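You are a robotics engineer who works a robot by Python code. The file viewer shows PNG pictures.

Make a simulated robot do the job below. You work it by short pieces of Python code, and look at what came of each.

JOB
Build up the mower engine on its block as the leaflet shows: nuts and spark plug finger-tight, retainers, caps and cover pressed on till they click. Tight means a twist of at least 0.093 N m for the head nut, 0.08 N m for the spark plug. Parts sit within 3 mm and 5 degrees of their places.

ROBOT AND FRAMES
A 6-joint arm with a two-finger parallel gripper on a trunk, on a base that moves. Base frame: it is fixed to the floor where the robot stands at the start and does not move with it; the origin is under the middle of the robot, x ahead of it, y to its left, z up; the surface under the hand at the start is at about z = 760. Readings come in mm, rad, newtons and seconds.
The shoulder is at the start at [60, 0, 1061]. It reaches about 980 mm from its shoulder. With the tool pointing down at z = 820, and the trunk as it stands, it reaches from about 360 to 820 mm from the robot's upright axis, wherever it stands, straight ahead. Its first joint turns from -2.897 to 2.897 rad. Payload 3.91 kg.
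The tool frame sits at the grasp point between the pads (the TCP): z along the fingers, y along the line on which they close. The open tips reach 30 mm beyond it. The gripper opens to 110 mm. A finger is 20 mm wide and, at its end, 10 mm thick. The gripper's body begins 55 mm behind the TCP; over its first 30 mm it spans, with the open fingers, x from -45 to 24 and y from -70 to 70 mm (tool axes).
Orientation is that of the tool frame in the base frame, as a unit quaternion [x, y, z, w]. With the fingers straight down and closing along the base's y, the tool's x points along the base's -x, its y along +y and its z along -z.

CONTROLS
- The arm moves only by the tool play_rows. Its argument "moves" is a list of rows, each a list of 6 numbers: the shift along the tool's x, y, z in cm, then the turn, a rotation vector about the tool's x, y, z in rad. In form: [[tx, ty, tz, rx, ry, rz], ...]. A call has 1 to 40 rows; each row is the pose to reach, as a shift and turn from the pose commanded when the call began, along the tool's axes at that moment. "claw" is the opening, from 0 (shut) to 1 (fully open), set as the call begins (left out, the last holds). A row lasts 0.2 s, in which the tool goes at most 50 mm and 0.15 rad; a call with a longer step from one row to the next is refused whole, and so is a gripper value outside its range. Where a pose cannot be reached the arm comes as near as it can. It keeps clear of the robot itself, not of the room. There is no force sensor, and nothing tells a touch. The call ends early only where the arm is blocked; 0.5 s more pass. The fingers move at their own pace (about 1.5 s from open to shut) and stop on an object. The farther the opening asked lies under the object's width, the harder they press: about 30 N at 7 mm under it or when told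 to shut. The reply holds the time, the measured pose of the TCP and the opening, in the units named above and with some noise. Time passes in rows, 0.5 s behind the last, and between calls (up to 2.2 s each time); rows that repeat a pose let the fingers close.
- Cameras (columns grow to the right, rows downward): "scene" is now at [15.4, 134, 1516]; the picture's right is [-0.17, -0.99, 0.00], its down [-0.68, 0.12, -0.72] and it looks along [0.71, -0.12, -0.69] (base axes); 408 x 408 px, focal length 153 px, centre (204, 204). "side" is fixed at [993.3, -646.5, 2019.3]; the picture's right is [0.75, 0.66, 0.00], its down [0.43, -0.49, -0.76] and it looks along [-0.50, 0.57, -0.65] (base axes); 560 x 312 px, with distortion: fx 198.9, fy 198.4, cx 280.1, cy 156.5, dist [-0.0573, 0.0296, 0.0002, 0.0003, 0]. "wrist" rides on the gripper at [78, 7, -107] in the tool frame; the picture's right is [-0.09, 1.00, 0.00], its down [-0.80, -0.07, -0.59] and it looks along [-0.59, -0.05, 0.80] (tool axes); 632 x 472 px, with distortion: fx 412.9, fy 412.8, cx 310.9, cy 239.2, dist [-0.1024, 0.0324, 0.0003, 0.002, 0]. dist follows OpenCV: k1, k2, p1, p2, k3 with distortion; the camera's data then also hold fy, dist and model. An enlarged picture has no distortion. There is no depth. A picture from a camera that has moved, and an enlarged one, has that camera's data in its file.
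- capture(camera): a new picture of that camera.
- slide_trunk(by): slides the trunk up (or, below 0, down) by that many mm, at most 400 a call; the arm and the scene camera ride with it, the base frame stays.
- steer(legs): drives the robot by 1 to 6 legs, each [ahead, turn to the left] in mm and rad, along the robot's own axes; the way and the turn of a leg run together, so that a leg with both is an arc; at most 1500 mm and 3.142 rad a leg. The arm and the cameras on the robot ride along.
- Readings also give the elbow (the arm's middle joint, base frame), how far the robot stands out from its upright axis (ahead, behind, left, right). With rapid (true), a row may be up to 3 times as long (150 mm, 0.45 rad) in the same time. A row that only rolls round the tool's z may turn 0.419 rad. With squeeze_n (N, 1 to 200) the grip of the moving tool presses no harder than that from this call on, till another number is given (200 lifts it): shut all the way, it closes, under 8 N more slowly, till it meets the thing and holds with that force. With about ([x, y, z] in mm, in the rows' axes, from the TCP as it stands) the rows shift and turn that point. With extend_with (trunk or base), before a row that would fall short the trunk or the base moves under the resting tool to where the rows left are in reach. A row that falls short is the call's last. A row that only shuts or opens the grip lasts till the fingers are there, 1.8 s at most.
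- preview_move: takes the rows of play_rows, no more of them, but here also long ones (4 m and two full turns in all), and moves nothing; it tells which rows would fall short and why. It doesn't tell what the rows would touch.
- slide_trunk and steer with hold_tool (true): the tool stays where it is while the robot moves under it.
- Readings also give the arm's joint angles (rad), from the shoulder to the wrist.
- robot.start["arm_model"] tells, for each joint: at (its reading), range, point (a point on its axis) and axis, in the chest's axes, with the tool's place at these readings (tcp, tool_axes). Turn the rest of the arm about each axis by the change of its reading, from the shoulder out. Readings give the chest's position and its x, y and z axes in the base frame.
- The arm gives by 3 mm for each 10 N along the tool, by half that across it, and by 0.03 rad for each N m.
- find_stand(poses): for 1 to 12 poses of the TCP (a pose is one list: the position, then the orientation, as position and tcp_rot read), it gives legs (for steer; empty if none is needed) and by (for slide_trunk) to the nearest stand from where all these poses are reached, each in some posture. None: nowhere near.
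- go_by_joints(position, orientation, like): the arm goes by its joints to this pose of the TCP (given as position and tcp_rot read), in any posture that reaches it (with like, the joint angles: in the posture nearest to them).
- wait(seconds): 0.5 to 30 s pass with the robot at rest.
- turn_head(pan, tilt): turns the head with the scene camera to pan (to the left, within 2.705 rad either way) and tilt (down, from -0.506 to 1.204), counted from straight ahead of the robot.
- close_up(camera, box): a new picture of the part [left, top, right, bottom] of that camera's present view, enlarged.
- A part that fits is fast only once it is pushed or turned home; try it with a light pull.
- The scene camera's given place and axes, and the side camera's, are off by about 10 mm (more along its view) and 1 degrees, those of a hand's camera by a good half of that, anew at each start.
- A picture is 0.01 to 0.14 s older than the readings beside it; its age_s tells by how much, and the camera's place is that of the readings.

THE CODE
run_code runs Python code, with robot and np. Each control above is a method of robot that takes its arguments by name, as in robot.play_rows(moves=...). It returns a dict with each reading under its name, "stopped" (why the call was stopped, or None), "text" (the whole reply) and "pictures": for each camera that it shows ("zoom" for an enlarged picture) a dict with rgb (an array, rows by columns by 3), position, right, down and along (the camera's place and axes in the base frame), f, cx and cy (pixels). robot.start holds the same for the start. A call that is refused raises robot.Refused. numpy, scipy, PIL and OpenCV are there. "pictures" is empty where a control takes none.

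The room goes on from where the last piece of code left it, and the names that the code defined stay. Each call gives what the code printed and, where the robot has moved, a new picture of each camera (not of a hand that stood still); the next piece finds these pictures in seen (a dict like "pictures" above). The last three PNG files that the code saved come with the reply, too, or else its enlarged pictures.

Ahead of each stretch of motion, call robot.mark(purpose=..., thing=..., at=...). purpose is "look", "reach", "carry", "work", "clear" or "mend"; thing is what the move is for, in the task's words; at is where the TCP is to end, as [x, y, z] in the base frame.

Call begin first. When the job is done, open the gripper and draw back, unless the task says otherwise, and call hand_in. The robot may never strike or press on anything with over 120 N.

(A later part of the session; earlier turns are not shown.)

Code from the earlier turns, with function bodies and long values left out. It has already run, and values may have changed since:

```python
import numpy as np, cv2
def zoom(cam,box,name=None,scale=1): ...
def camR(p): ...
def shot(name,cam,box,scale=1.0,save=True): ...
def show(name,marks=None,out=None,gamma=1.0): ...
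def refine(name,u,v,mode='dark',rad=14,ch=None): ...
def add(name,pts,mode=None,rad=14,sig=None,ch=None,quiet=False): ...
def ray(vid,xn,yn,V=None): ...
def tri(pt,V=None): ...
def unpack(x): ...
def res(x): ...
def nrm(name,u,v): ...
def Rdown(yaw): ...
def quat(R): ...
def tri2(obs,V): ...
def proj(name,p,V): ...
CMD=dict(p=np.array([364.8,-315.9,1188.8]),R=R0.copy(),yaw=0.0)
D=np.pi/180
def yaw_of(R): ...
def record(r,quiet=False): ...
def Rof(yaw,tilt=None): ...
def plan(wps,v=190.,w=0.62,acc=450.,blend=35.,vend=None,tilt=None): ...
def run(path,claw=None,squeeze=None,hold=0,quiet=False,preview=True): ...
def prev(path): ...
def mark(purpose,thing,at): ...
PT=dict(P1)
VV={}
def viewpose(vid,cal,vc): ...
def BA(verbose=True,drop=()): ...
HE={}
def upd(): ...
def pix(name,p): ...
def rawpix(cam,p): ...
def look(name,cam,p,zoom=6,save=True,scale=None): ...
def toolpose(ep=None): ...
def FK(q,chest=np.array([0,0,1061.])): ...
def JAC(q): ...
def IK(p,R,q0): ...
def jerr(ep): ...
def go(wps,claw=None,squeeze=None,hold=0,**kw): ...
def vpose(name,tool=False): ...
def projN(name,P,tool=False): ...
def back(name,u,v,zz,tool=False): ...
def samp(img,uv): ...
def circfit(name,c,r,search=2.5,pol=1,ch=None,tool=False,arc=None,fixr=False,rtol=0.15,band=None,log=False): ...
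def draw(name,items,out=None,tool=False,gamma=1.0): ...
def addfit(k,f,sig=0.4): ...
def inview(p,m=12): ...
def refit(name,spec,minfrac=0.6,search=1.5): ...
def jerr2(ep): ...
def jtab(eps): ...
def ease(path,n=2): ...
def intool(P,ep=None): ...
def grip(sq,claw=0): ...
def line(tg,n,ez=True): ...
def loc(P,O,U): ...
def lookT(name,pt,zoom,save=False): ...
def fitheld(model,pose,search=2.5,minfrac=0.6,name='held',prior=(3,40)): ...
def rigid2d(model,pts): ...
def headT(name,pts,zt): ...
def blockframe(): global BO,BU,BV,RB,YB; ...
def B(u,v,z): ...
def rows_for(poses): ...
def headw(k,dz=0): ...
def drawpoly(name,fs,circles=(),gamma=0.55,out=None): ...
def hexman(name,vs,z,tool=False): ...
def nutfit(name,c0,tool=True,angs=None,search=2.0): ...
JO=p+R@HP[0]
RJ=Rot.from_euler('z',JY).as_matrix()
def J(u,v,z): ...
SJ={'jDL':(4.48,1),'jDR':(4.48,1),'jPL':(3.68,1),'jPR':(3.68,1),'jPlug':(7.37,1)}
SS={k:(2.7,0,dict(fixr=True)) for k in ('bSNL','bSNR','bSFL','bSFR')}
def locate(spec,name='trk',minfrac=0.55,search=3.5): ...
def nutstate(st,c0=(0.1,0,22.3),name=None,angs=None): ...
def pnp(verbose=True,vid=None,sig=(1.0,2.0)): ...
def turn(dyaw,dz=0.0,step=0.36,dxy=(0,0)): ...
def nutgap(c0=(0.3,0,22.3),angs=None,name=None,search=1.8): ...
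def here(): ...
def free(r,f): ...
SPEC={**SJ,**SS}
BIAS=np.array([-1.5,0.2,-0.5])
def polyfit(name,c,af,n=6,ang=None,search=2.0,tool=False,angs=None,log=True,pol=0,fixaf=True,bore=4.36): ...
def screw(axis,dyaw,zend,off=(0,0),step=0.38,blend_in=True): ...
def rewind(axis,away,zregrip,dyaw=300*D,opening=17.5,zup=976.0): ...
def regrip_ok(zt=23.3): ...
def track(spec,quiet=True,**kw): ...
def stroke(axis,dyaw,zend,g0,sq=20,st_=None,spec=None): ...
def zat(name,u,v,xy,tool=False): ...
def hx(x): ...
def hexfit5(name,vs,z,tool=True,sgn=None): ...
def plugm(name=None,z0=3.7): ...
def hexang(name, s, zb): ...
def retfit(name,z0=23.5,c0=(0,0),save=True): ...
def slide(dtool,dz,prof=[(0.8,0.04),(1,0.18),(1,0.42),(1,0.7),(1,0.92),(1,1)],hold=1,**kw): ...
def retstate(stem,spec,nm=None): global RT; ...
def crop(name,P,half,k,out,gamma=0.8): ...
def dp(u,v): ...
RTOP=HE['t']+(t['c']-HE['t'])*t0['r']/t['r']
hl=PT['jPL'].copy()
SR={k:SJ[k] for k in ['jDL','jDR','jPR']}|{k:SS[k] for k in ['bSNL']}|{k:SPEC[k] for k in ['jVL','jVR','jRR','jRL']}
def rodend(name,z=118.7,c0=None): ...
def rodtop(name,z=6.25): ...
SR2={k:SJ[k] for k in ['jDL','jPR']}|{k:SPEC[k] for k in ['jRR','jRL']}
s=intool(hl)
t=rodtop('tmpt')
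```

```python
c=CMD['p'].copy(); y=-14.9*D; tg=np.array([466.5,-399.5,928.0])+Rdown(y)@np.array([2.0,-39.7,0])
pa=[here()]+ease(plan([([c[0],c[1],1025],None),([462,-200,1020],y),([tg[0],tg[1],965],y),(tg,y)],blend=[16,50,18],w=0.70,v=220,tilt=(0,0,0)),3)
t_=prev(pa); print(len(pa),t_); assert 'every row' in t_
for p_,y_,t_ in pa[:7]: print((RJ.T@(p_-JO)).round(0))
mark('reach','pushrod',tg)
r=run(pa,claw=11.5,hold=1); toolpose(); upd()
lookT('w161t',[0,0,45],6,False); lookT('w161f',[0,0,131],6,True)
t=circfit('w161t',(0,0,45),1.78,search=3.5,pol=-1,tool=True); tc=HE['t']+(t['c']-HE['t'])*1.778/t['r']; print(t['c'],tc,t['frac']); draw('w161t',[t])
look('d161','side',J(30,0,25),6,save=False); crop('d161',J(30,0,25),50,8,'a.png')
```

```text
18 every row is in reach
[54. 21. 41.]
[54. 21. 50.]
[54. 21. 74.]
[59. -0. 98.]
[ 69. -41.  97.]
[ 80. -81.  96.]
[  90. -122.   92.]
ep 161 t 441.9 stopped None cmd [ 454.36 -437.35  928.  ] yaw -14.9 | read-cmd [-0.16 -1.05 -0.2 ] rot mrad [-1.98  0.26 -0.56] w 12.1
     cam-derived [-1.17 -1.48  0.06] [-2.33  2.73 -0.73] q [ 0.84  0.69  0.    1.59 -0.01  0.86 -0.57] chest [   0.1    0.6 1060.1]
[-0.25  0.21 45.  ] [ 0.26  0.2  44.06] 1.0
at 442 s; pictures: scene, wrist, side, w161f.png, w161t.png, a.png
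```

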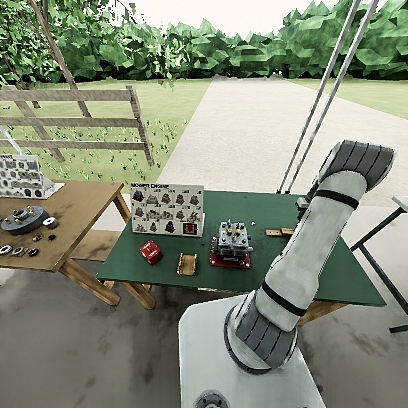

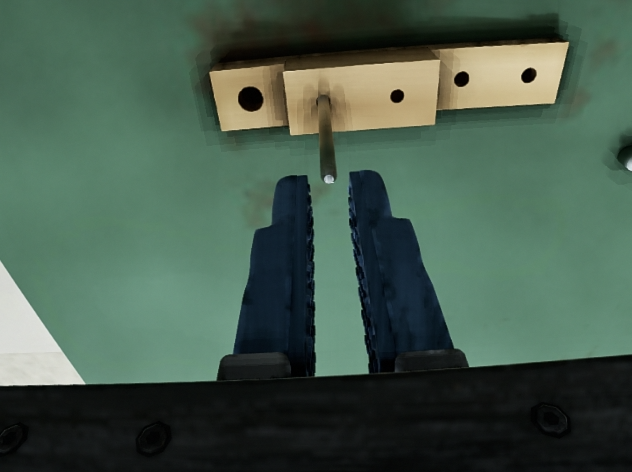

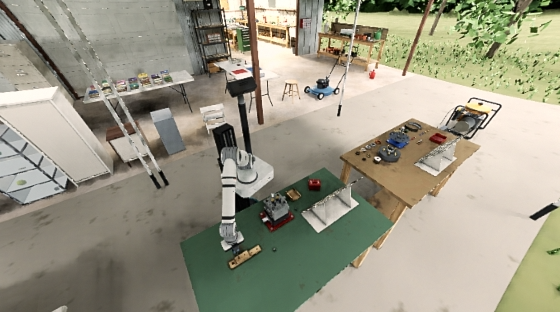

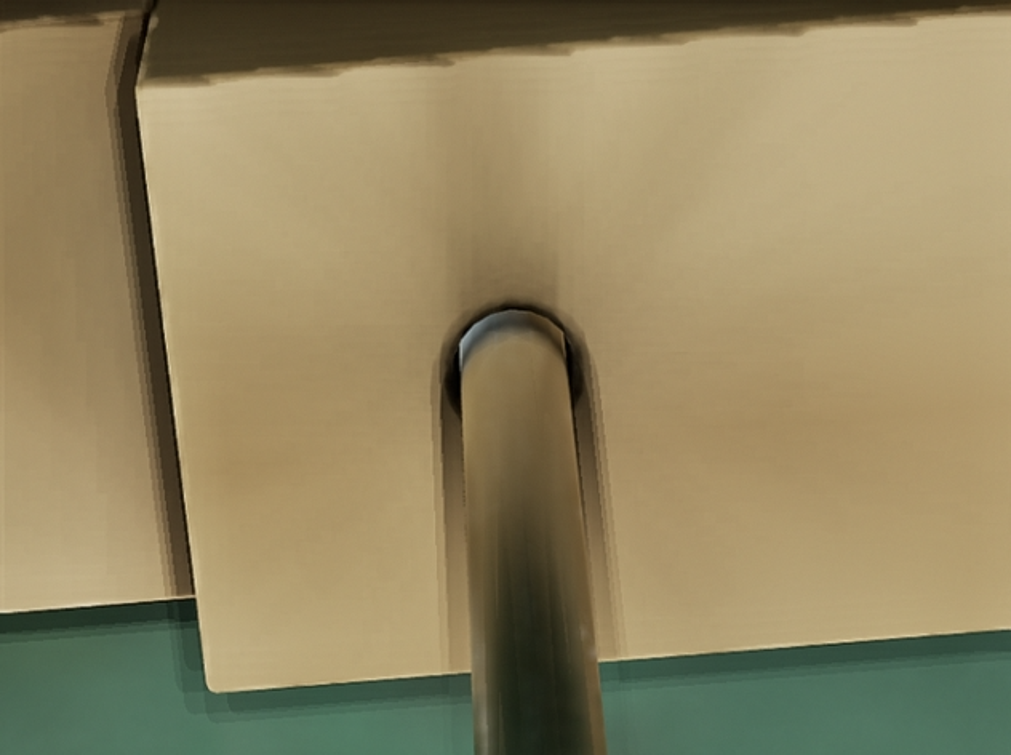

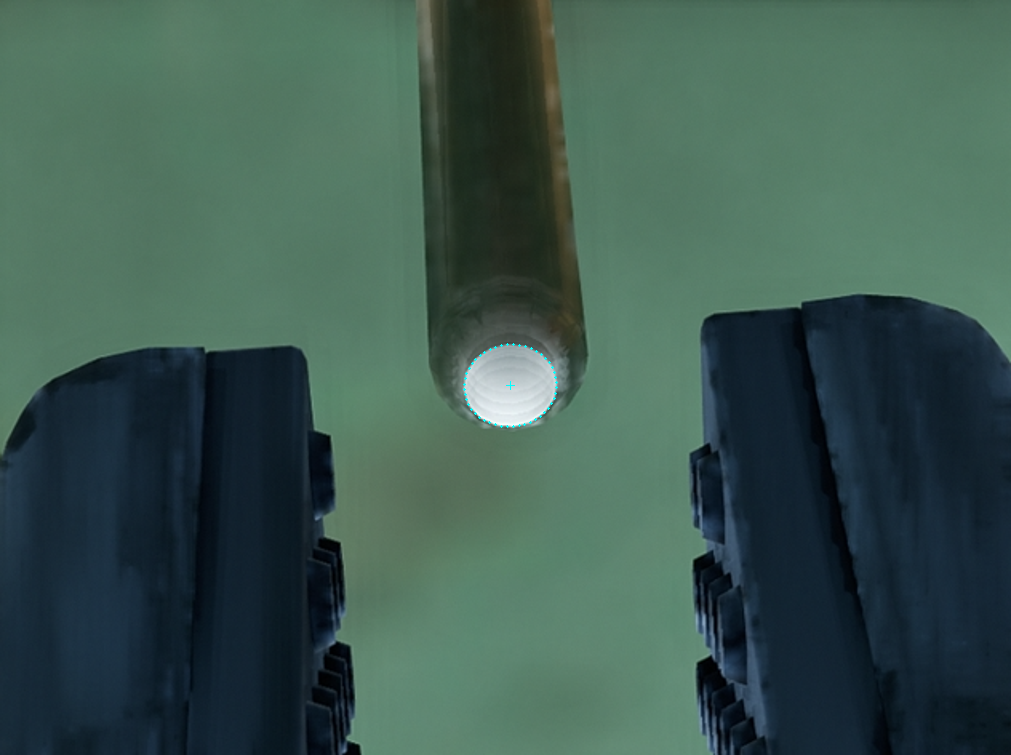

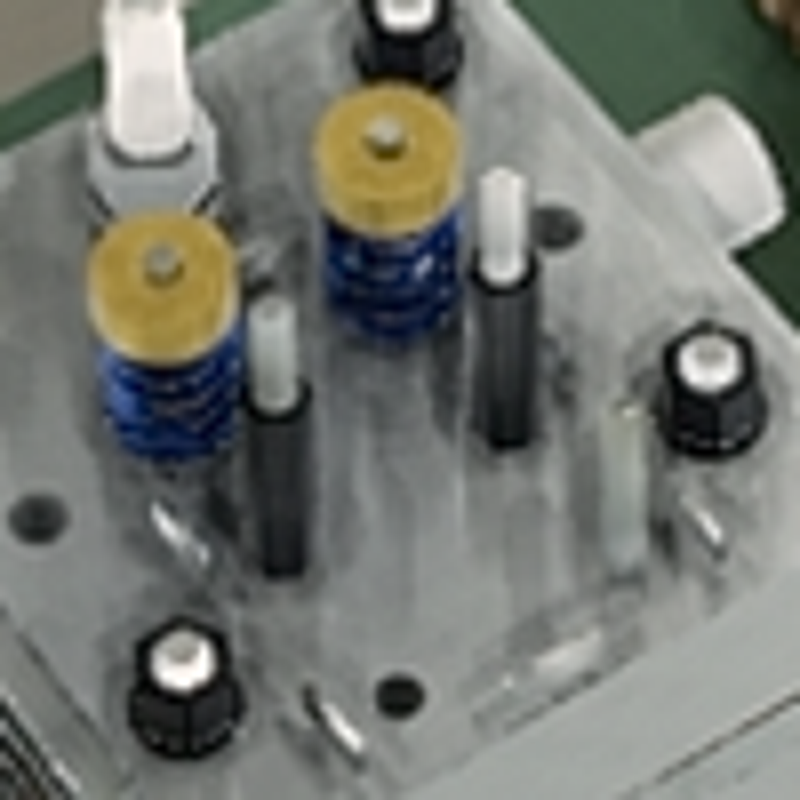

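```python
hp=back('w161f',513,378,130.3,True); print('hole',hp)
tg=CMD['p']+CMD['R']@np.array([0.1,0.35,38.4])
mark('reach','pushrod',tg)
r=run(ease(plan([(tg,None)],v=110),2))
r=grip(15); toolpose(); upd()
RTOP=np.array([0,0,6.25]); t=rodtop('tmpt'); RTOP=t.copy()
lookT('w163f',[0,0,92],6,False); h=circfit('w163f',(hp[0],hp[1],92.0),4.0,search=2.0,pol=1,tool=True,arc=(-100,100),fixr=True); print(h['c'],h['frac']); draw('w163f',[h])
assert 4<r['width']<6.5 and abs(RTOP[0])<3
dirT=np.array([(h['c'][0]-RTOP[0])/86*0.85,0,1.0]); print(dirT); tilt=np.cross(Rdown(y)@dirT,[0,0,-1.0])
hr=PT['jPR'].copy(); BOT=RTOP+dirT*117; c=CMD['p'].copy()
tg=hr+np.array([0,0,6.0])-Rof(y,tilt)@BOT-np.array([-2.2,-0.9,-0.3]); print(tg)
pa=ease(plan([([c[0],c[1],965],None),([462,-200,1080],y),([tg[0],tg[1],1084],y),(tg,y)],blend=[22,45,10],w=0.70,v=200,tilt=tilt),3)
t_=prev(pa); assert 'every row' in t_
mark('carry','pushrod',tg)
r=run(pa,hold=1); toolpose(); upd()
SR={k:SJ[k] for k in ['jDL','jDR']}|{k:SPEC[k] for k in ['jRR','jRL']}|{k:SS[k] for k in ['bSFL','bSFR']}
o=locate(SR,None); print(intool(hr))
f=rodend('w164f',c0=RTOP+dirT*113.5); print(f['c'],f['frac'],RTOP+dirT*113.5)
h=circfit('w164f',intool(hr),3.68,search=1.0,pol=0,tool=True,arc=(-70,70),fixr=True); print(h['c'],h['r'],h['frac'])
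draw('w164f',[f,h])
look('d164','side',hr+[0,0,50],6,save=False); crop('d164',hr+[0,0,10],25,16,'a.png')
```

```text
hole [  0.45   0.41 130.3 ]
ep 162 t 443.0 stopped None cmd [ 454.35 -436.99  889.6 ] yaw -14.9 | read-cmd [1.85 0.39 0.3 ] rot mrad [-1.98  0.26 -2.8 ] w 12.1
     cam-derived [-1.2  -1.12  1.16] [-2.29  4.11 -0.45] q [ 0.83  0.75  0.    1.6  -0.01  0.79 -0.57] chest [   0.1    0.6 1060.1]
ep 163 t 444.2 stopped None cmd [ 454.35 -436.99  889.6 ] yaw -14.9 | read-cmd [1.85 0.19 0.1 ] rot mrad [-1.72  2.24 -2.8 ] w 5.1
     cam-derived [-1.17 -1.34  0.95] [-3.49  4.72 -0.41] q [ 0.83  0.75  0.    1.6  -0.01  0.79 -0.57] chest [   0.     0.6 1060.1]
rod top [ 1.59 -0.01  6.25] [ 1.8  -0.01  5.97] 1.0
[ 2.3  -0.58 92.  ] 0.9444444444444444
[0.01 0.   1.  ]
[ 457.61  -83.66 1055.09]
ep 164 t 448.1 stopped None cmd [ 457.61  -83.66 1055.09] yaw -14.9 | read-cmd [ 1.09 -0.74 -1.19] rot mrad [ 0.77 -1.18 -2.8 ] w 5.1
     cam-derived [ 0.73 -0.68 -1.86] [-0.33 -2.3  -1.13] q [ 0.21  0.13  0.    2.09 -0.    0.91  0.06] chest [   0.1    0.6 1060.1]
pnp {'jRR': 4.2, 'jRL': 3.3, 'bSFL': 3.0, 'bSFR': 2.4}
   true-cmd [-1.55 -1.43 -1.95] rot [  3.64 -11.48  -0.  ]
[  4.51  -0.49 127.55]
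[  1.34  -0.03 119.75] 1.0 [  2.39  -0.01 119.75]
[  3.68   0.52 127.55] 3.68 1.0
at 448 s; pictures: scene, wrist, side, w163f.png, w164f.png, a.png
```

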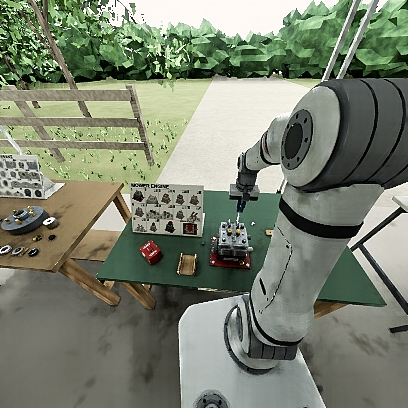

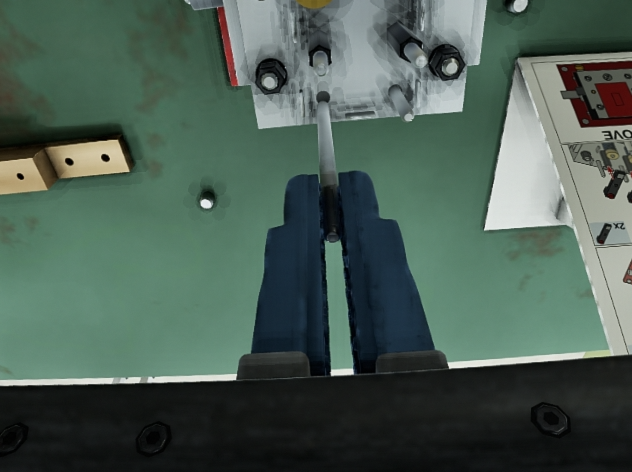

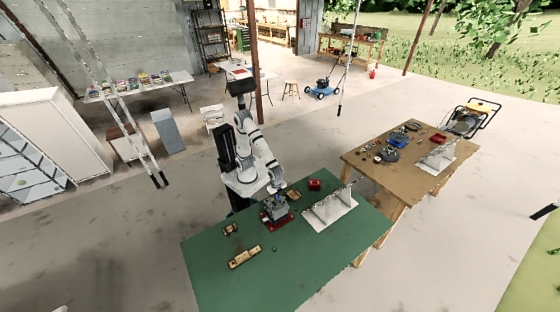

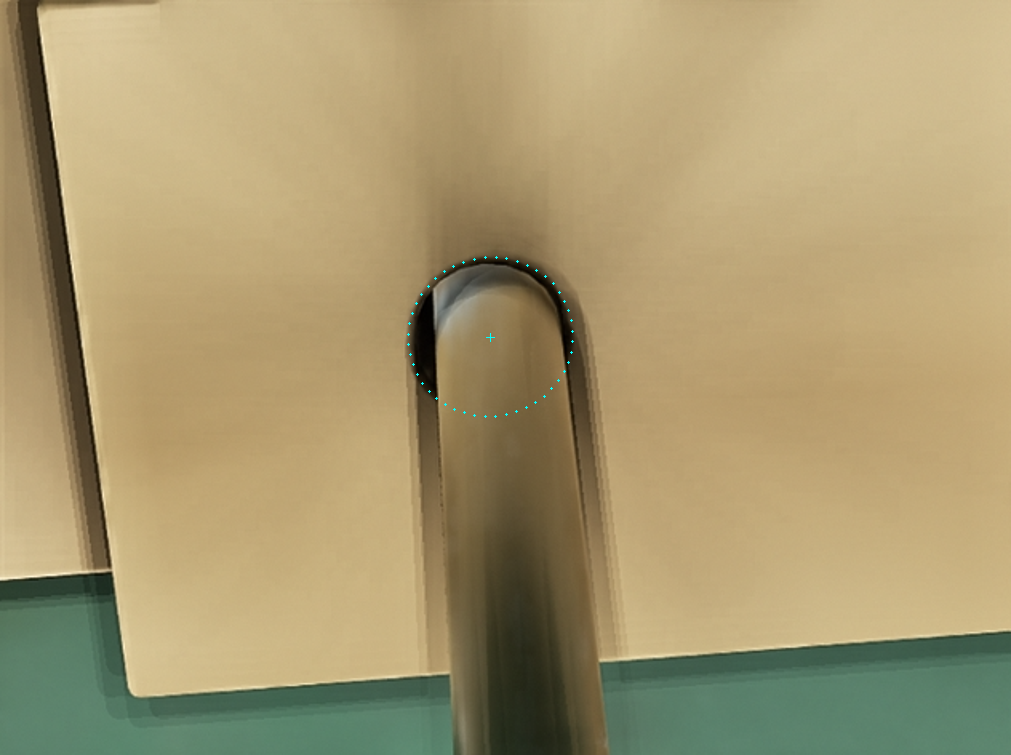

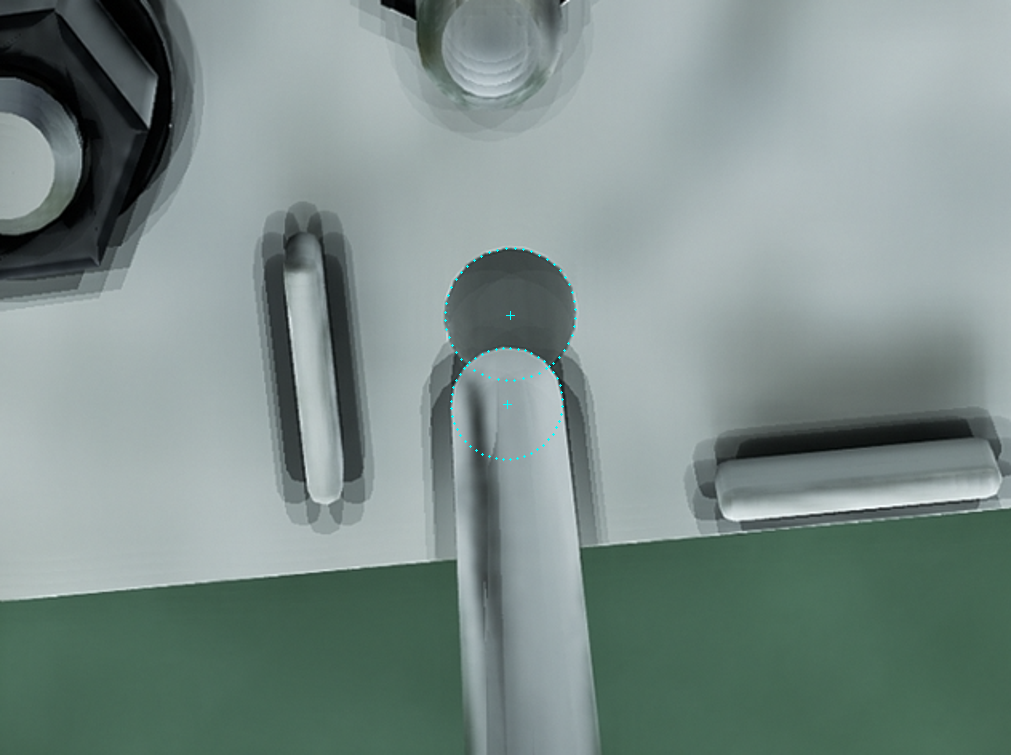

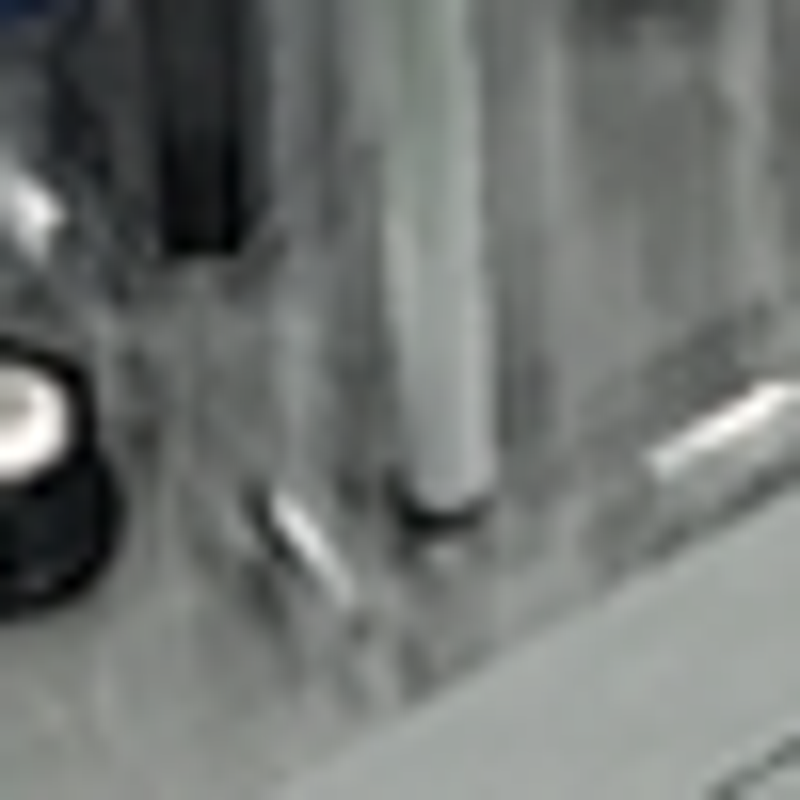

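```python
mark('carry','pushrod',CMD['p']-[0,0,86])
r=slide((2.0,0.45),11,prof=[(0.6,0.0),(1,0.08),(1,0.25),(1,0.5),(1,0.8),(1,1)]); toolpose(); upd()
SR={k:SJ[k] for k in ['jDL','jDR']}|{k:SPEC[k] for k in ['jRR','jRL']}
o=locate(SR,None); s=intool(hr); print(s)
t=rodtop('tmpt')
lookT('w165f',s,6,False); h=circfit('w165f',s,3.68,search=1.5,pol=0,tool=True,arc=(-90,90),fixr=True); print(h['c'],h['frac']); draw('w165f',[h])
```

```text
ep 165 t 449.8 stopped None cmd [ 455.79  -82.71 1044.07] yaw -14.9 | read-cmd [ 0.01 -0.49 -1.87] rot mrad [ 0.77 -1.18 -2.8 ] w 5.1
     cam-derived [-1.99 -1.61 -0.9 ] [-0.74 -1.48 -2.92] q [ 0.21  0.14  0.    2.12 -0.    0.88  0.06] chest [   0.     0.6 1060.1]
pnp {'jRR': 1.7, 'jRL': 1.6}
   true-cmd [-1.95 -1.76 -1.92] rot [-0.33 -1.47 -4.92]
[  1.     0.3  116.63]
rod top [ 1.62 -0.04  6.25] [ 1.91 -0.04  5.86] 0.9583333333333334
[ -0.14  -0.54 116.63] 0.6333333333333333
at 450 s; pictures: scene, wrist, side, w165f.png
```

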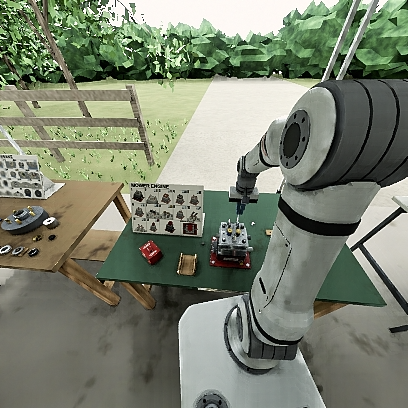

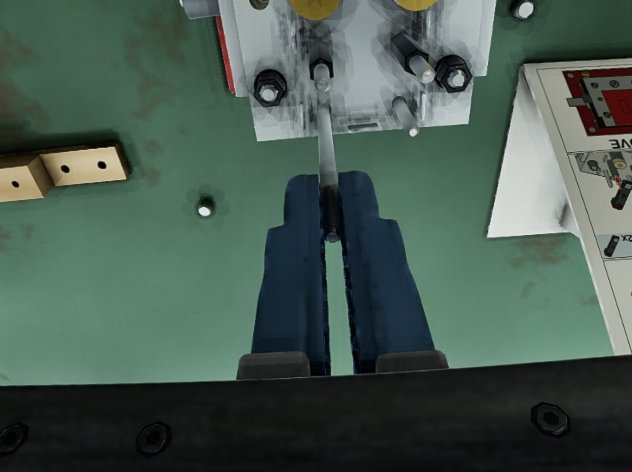

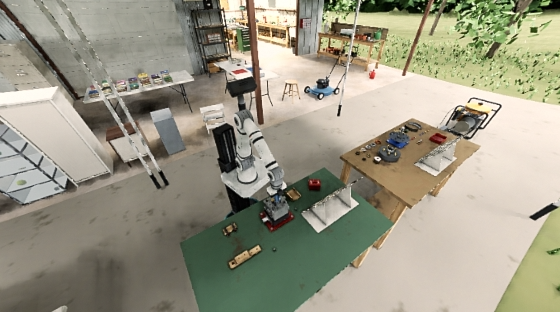

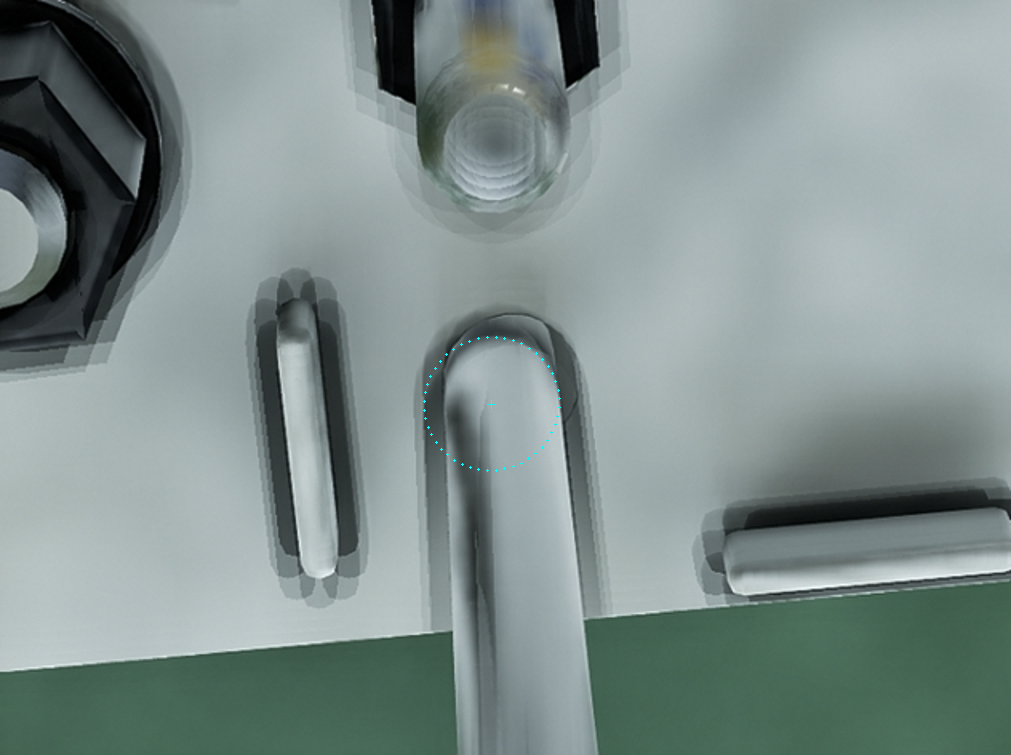

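```python
r=slide((-0.3,0.4),76.0,prof=[(0.3,0.03),(0.6,0.11),(0.9,0.24),(1,0.4),(1,0.56),(1,0.72),(1,0.85),(1,0.94),(1,0.985),(1,1)]); toolpose(); upd()
SR2={k:SJ[k] for k in ['jDR']}|{k:SPEC[k] for k in ['jRR','jRL']}|{k:SS[k] for k in ['bSFL']}
o=locate(SR2,'w166j'); s=intool(hr); print(s)
t=rodtop('tmpt'); print('rod top over head',s[2]-t[2])
look('w166r','wrist',J(54,19,36),6,save=False); f=circfit('w166r',J(54,19,35.8),1.78,search=2,pol=0); print(RJ.T@(f['c']-JO),f['r'],f['frac']); draw('w166r',[f])
```

```text
ep 166 t 452.1 stopped None cmd [456.19 -82.4  968.08] yaw -14.9 | read-cmd [0.31 0.2  0.82] rot mrad [-1.21 -0.92 -2.8 ] w 5.1
     cam-derived [-1.07 -0.78  0.08] [-4.46 -1.14 -1.15] q [ 0.2   0.26  0.    2.2  -0.    0.67  0.06] chest [  -0.1    0.7 1060.1]
pnp {'jDR': 0.7, 'jRR': 1.9, 'jRL': 4.1, 'bSFL': 3.9}
   true-cmd [-1.73 -0.91  0.53] rot [ 2.09 -3.5  -7.34]
[ 0.73 -1.1  43.08]
rod top [ 1.58 -0.02  6.25] [ 1.87 -0.03  5.86] 1.0
rod top over head 36.82687065268955
[54.94 19.64 35.8 ] 1.8143632866829777 0.875
at 452 s; pictures: scene, wrist, side, w166j.png, w166r.png
```

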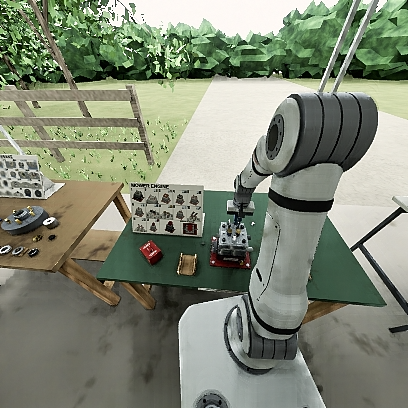

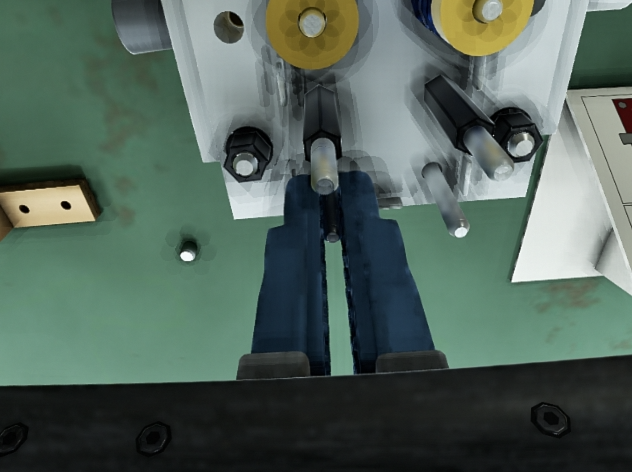

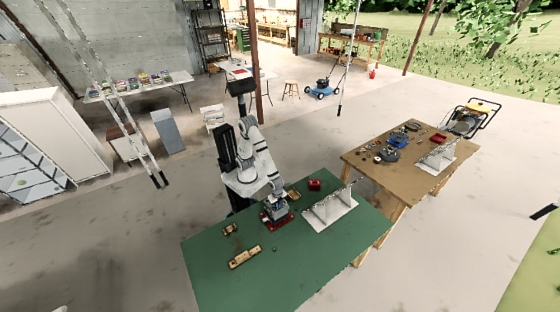

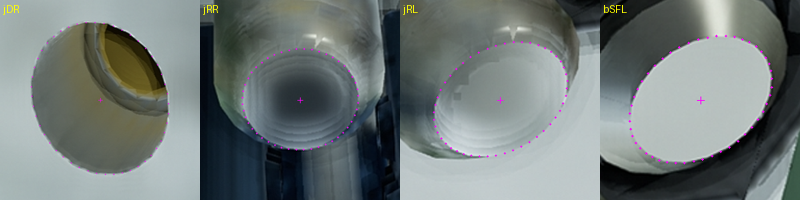

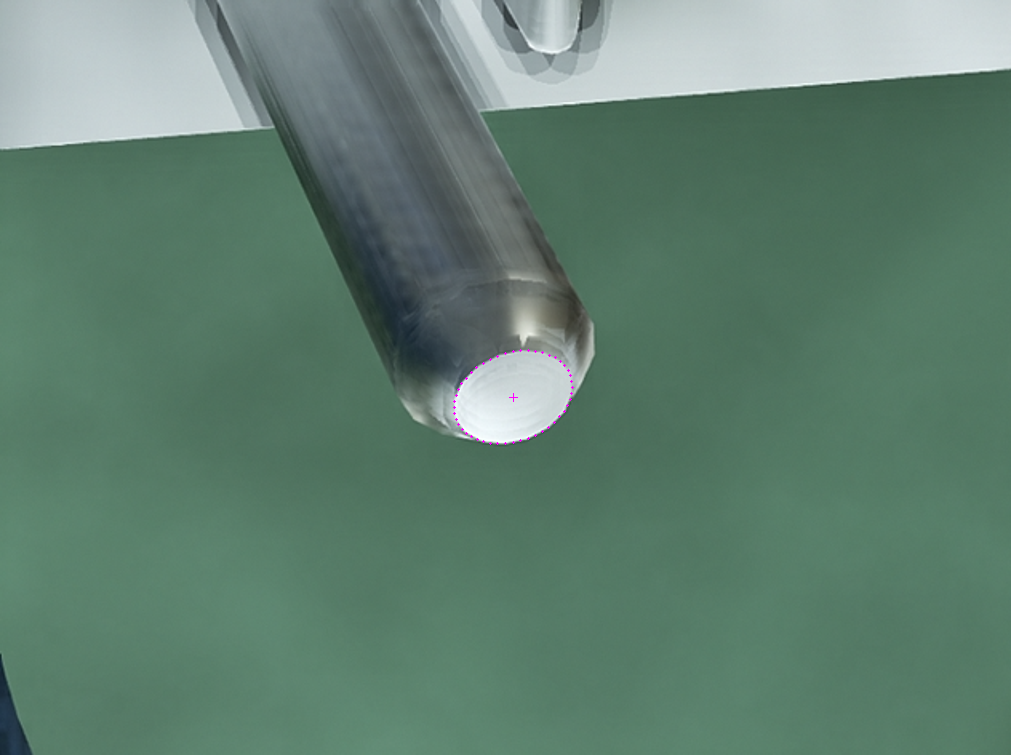

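```python
print('r2 button',tri2([('w80r',668,644),('w82r',315,484)],VV))
print('r2 corner',tri2([('w80r',718,659),('w82r',124,482)],VV),tri2([('w80r',740,580),('w82r',266,621)],VV),tri2([('w80r',718,659),('w82r',266,621)],VV))
look('d166','side',[250,-345,780],6); show('s20r')
```

```text
r2 button (array([ 279.59, -344.32,  809.7 ]), [0.03, 0.03])
r2 corner (array([ 283.1 , -350.86,  806.34]), [0.36, 0.36]) (array([ 286.43, -338.91,  803.23]), [0.48, 0.48]) (array([ 285.76, -343.92,  811.65]), [0.64, 0.64])
at 452 s; pictures: d166.png, s20r.png
```

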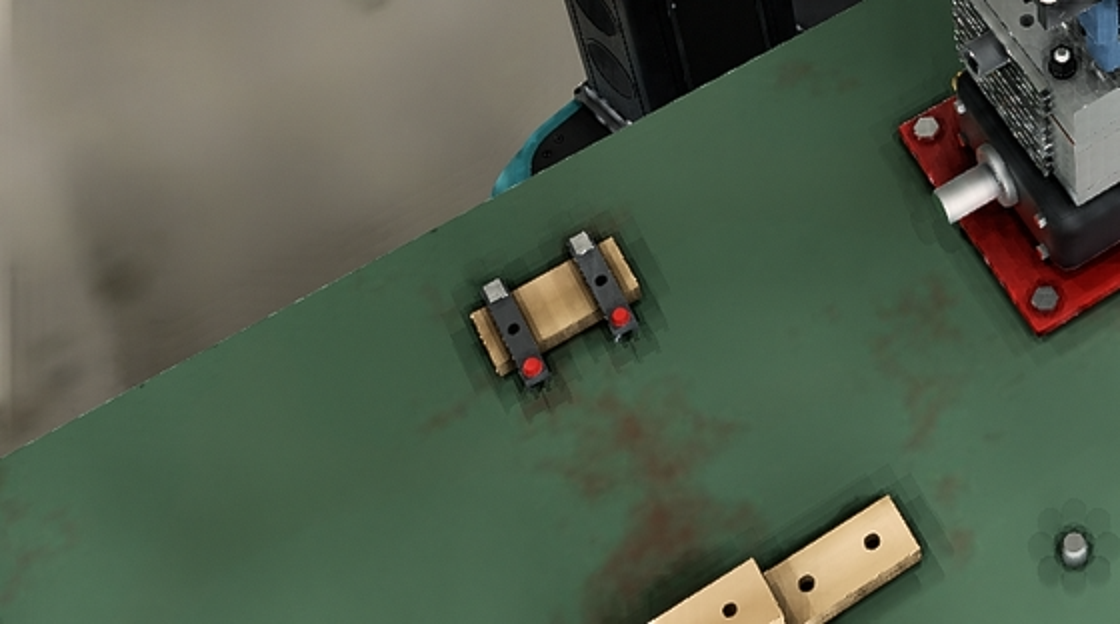

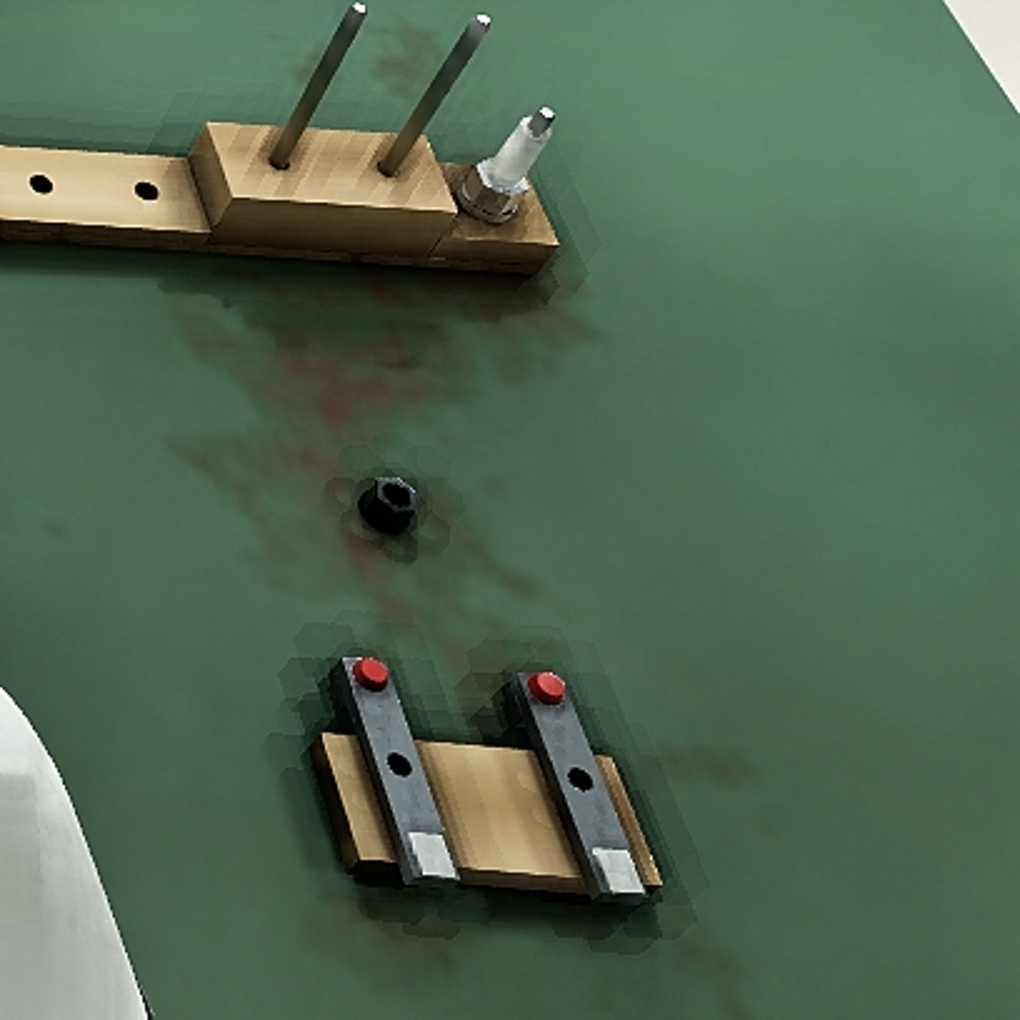

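```python
RK={}
for k,a,b,c in [('h1',(493,302),(399,764),(601,281)),('h2',(462,569),(580,778),(514,328)),('b1',(716,384),(372,671),(620,314)),('b2',(668,644),(549,685),(532,365)),('p1',(250,249),(431,854),(581,242)),('p2',(237,526),(618,870),(495,290))]:
    RK[k],e=tri2([('w80r',*a),('s20r',*b),('d166',*c)],VV); print(k,RK[k],e)
print(tri2([('w80r',716,384),('w82r',315,484)],VV))
for i in '12':
    d=RK['b'+i]-RK['p'+i]; print(np.degrees(np.arctan2(d[1],d[0])),np.linalg.norm(RK['b'+i]-RK['h'+i]),np.linalg.norm(RK['p'+i]-RK['h'+i]))
print('rest corner',tri2([('w80r',293,106),('s20r',357,860),('d166',611,237)],VV),tri2([('w80r',624,191),('s20r',322,734),('d166',640,289)],VV))
```

```text
h1 [ 250.99 -320.05  777.98] [1.2, 0.93, 0.49]
h2 [ 236.71 -372.59  778.72] [1.42, 1.19, 0.49]
b1 [ 278.91 -327.19  781.95] [0.73, 0.62, 0.41]
b2 [ 264.71 -380.47  781.82] [1.32, 0.77, 0.78]
p1 [ 223.3  -312.17  780.1 ] [1.15, 1.05, 0.7]
p2 [ 209.12 -365.28  780.01] [1.39, 1.15, 0.62]
(array([ 279.57, -327.55,  781.45]), [1.49, 1.49])
-15.115177145801363 29.100897378915583 28.86330249113805
-15.287077718228645 29.2502651379894 28.56957604579376
rest corner (array([ 228.4, -295.3,  770.6]), [0.81, 0.95, 0.83]) (array([ 267.09, -306.23,  769.76]), [1.43, 0.89, 1.04])
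at 452 s; pictures: none, as the robot has not moved
```

```python
c=CMD['p'].copy(); y=-15.1*D; tg=np.array([251.3,-319.5,778.3+55])-BIAS
pa=[here()]+ease(plan([([c[0],c[1],1030],None),([360,-200,1015],y),([tg[0],tg[1],895],y),(tg,y)],blend=[16,50,30],w=0.70,v=220,tilt=(0,0,0)),3)
t_=prev(pa); print(len(pa),t_); assert 'every row' in t_
for p_,y_,t_ in pa[:12]: print((RJ.T@(p_-JO)).round(0))
mark('reach','rocker arm',tg)
r=run(pa,claw=12,hold=1); toolpose(); upd()
lookT('w167r',[0,0,55],2.2,True)
```

```text
17 every row is in reach
[ 56. -17.  43.]
[ 56. -17.  51.]
[ 56. -17.  78.]
[ 46. -38. 102.]
[ 28. -78.  98.]
[  10. -117.   93.]
[  -7. -155.   80.]
[ -24. -189.   59.]
[ -40. -221.   34.]
[ -56. -252.    8.]
[ -70. -282.  -20.]
[ -79. -298.  -57.]
ep 167 t 456.3 stopped None cmd [ 252.8 -319.7  833.8] yaw -15.1 | read-cmd [-1.6 -0.4 -1.7] rot mrad [-2.25 -1.72  0.69] w 12.2
     cam-derived [-1.36 -1.6  -1.69] [-2.77  0.89  1.05] q [ 1.03  0.54  0.    2.33 -0.01  0.26 -0.76] chest [   0.     0.6 1060.1]
at 456 s; pictures: scene, wrist, side, w167r.png
```

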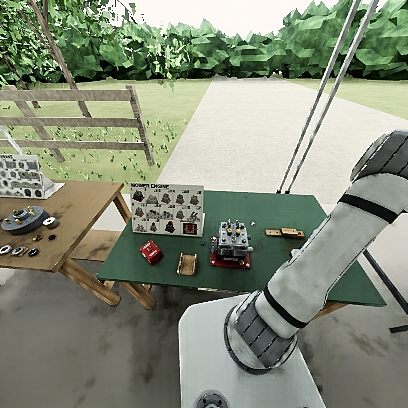

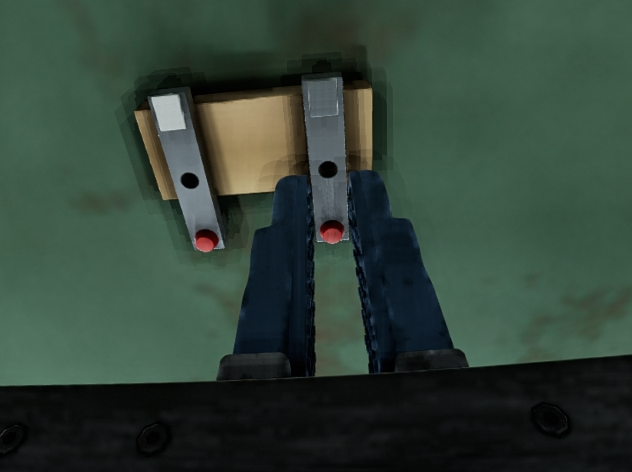

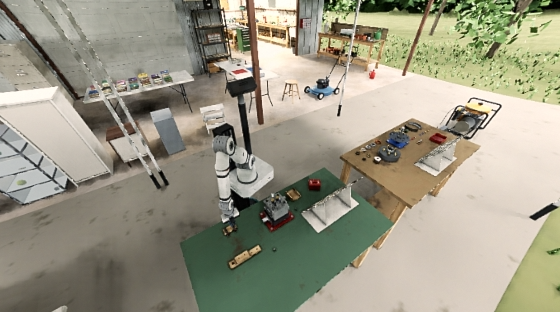

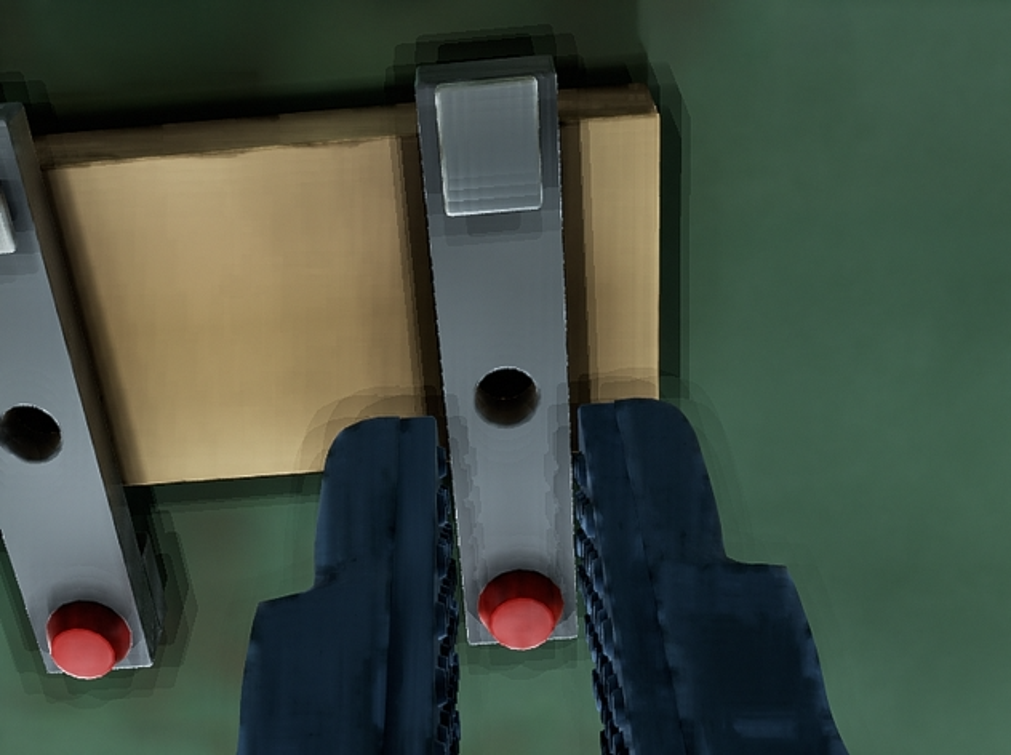

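```python
upd()
lookT('w167h',[-2,0,54],6,False)
for z in (52,54,56):
    h=circfit('w167h',back('w167r',507,396,z,True),3.6,search=0.8,pol=1,tool=True); 
    C=[back('w167r',u,v,z,True) for u,v in [(419,84),(556,72),(577,638),(468,644)]]
    print(z,h['c'],h['r'],h['frac'],np.round(C,1)[:,:2].tolist(),'other hole',back('w167r',30,433,z,True))
print(tri2([('w167r',507,396),('w80r',493,302)],VV),tri2([('w167r',521,621),('w80r',716,384)],VV),tri2([('w167r',521,621),('w82r',315,484)],VV),tri2([('w167r',659,113),('w80r',293,106)],VV))
print(toolpose()[0]); draw('w167h',[h])
```

```text
52 [-0.06  0.16 52.  ] 3.6750150763420146 0.6583333333333333 [[34.5, -6.4], [34.5, 6.9], [-34.1, 7.0], [-33.9, -6.7]] other hole [  0.19 -53.93  52.  ]
54 [-1.09  0.17 54.  ] 3.727103542354851 0.6583333333333333 [[34.0, -6.5], [34.0, 7.0], [-35.6, 7.1], [-35.4, -6.8]] other hole [ -0.84 -54.68  54.  ]
56 [-2.13  0.18 56.  ] 3.7794359313102417 0.65 [[33.4, -6.5], [33.5, 7.1], [-37.1, 7.2], [-36.9, -6.9]] other hole [ -1.87 -55.43  56.  ]
(array([ 250.94, -320.31,  778.29]), [1.45, 1.45]) (array([ 278.74, -327.98,  782.17]), [1.19, 1.19]) (array([ 280.57, -328.74,  781.74]), [0.51, 0.51]) (array([ 228.82, -295.96,  770.81]), [1.58, 1.58])
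[ 251.44 -321.3   832.11]
at 456 s; pictures: w167h.png
```

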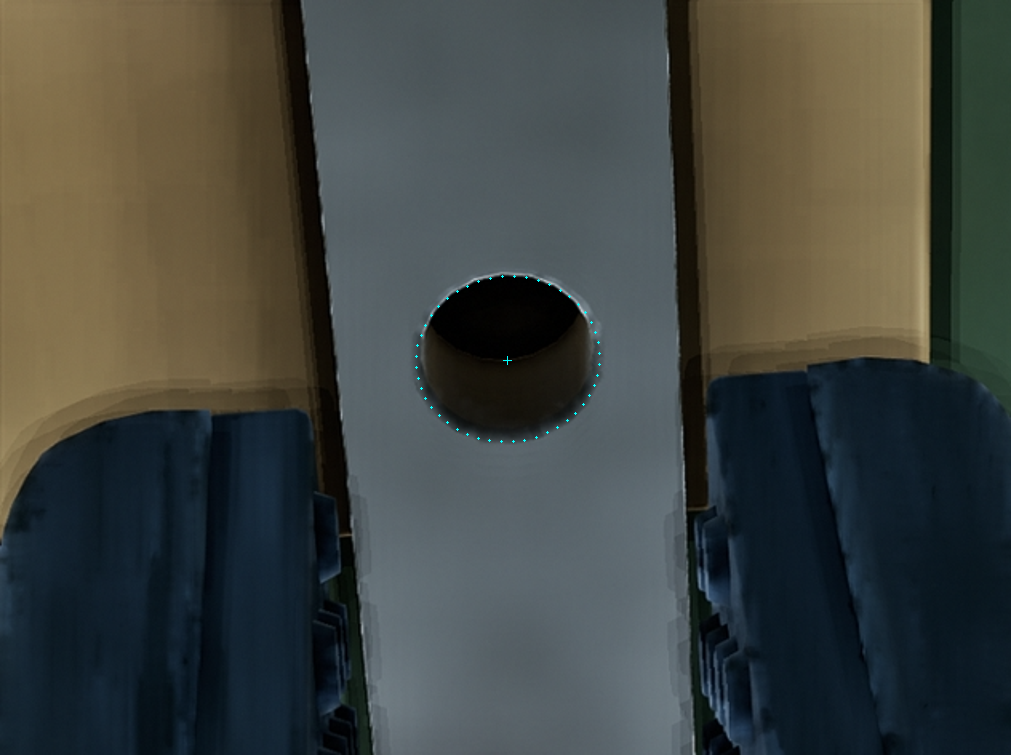

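```python
tg=CMD['p']+CMD['R']@np.array([-1.0,0.15,30.6])
mark('reach','rocker arm',tg)
r=run(ease(plan([(tg,None)],v=90),2),claw=21)
r=grip(20); toolpose(); upd()
lookT('w169r',[0,0,24],1.9,True); lookT('w169h',[0,0,24],6,True)
```

```text
ep 168 t 457.4 stopped None cmd [ 253.8  -319.82  803.2 ] yaw -15.1 | read-cmd [-0.1   0.42 -1.5 ] rot mrad [-1.98  0.26  0.69] w 21.2
     cam-derived [-1.04 -0.16 -1.31] [-2.7  -0.19  1.25] q [ 1.02  0.62  0.    2.32 -0.01  0.19 -0.76] chest [   0.1    0.6 1060.1]
ep 169 t 458.5 stopped None cmd [ 253.8  -319.82  803.2 ] yaw -15.1 | read-cmd [-0.1   0.52 -1.5 ] rot mrad [-2.25 -1.72  0.69] w 13.2
     cam-derived [-0.96 -0.12 -1.27] [-2.74 -0.8   1.87] q [ 1.02  0.62  0.    2.32 -0.01  0.19 -0.76] chest [   0.     0.6 1060.1]
at 459 s; pictures: scene, wrist, side, w169r.png, w169h.png
```

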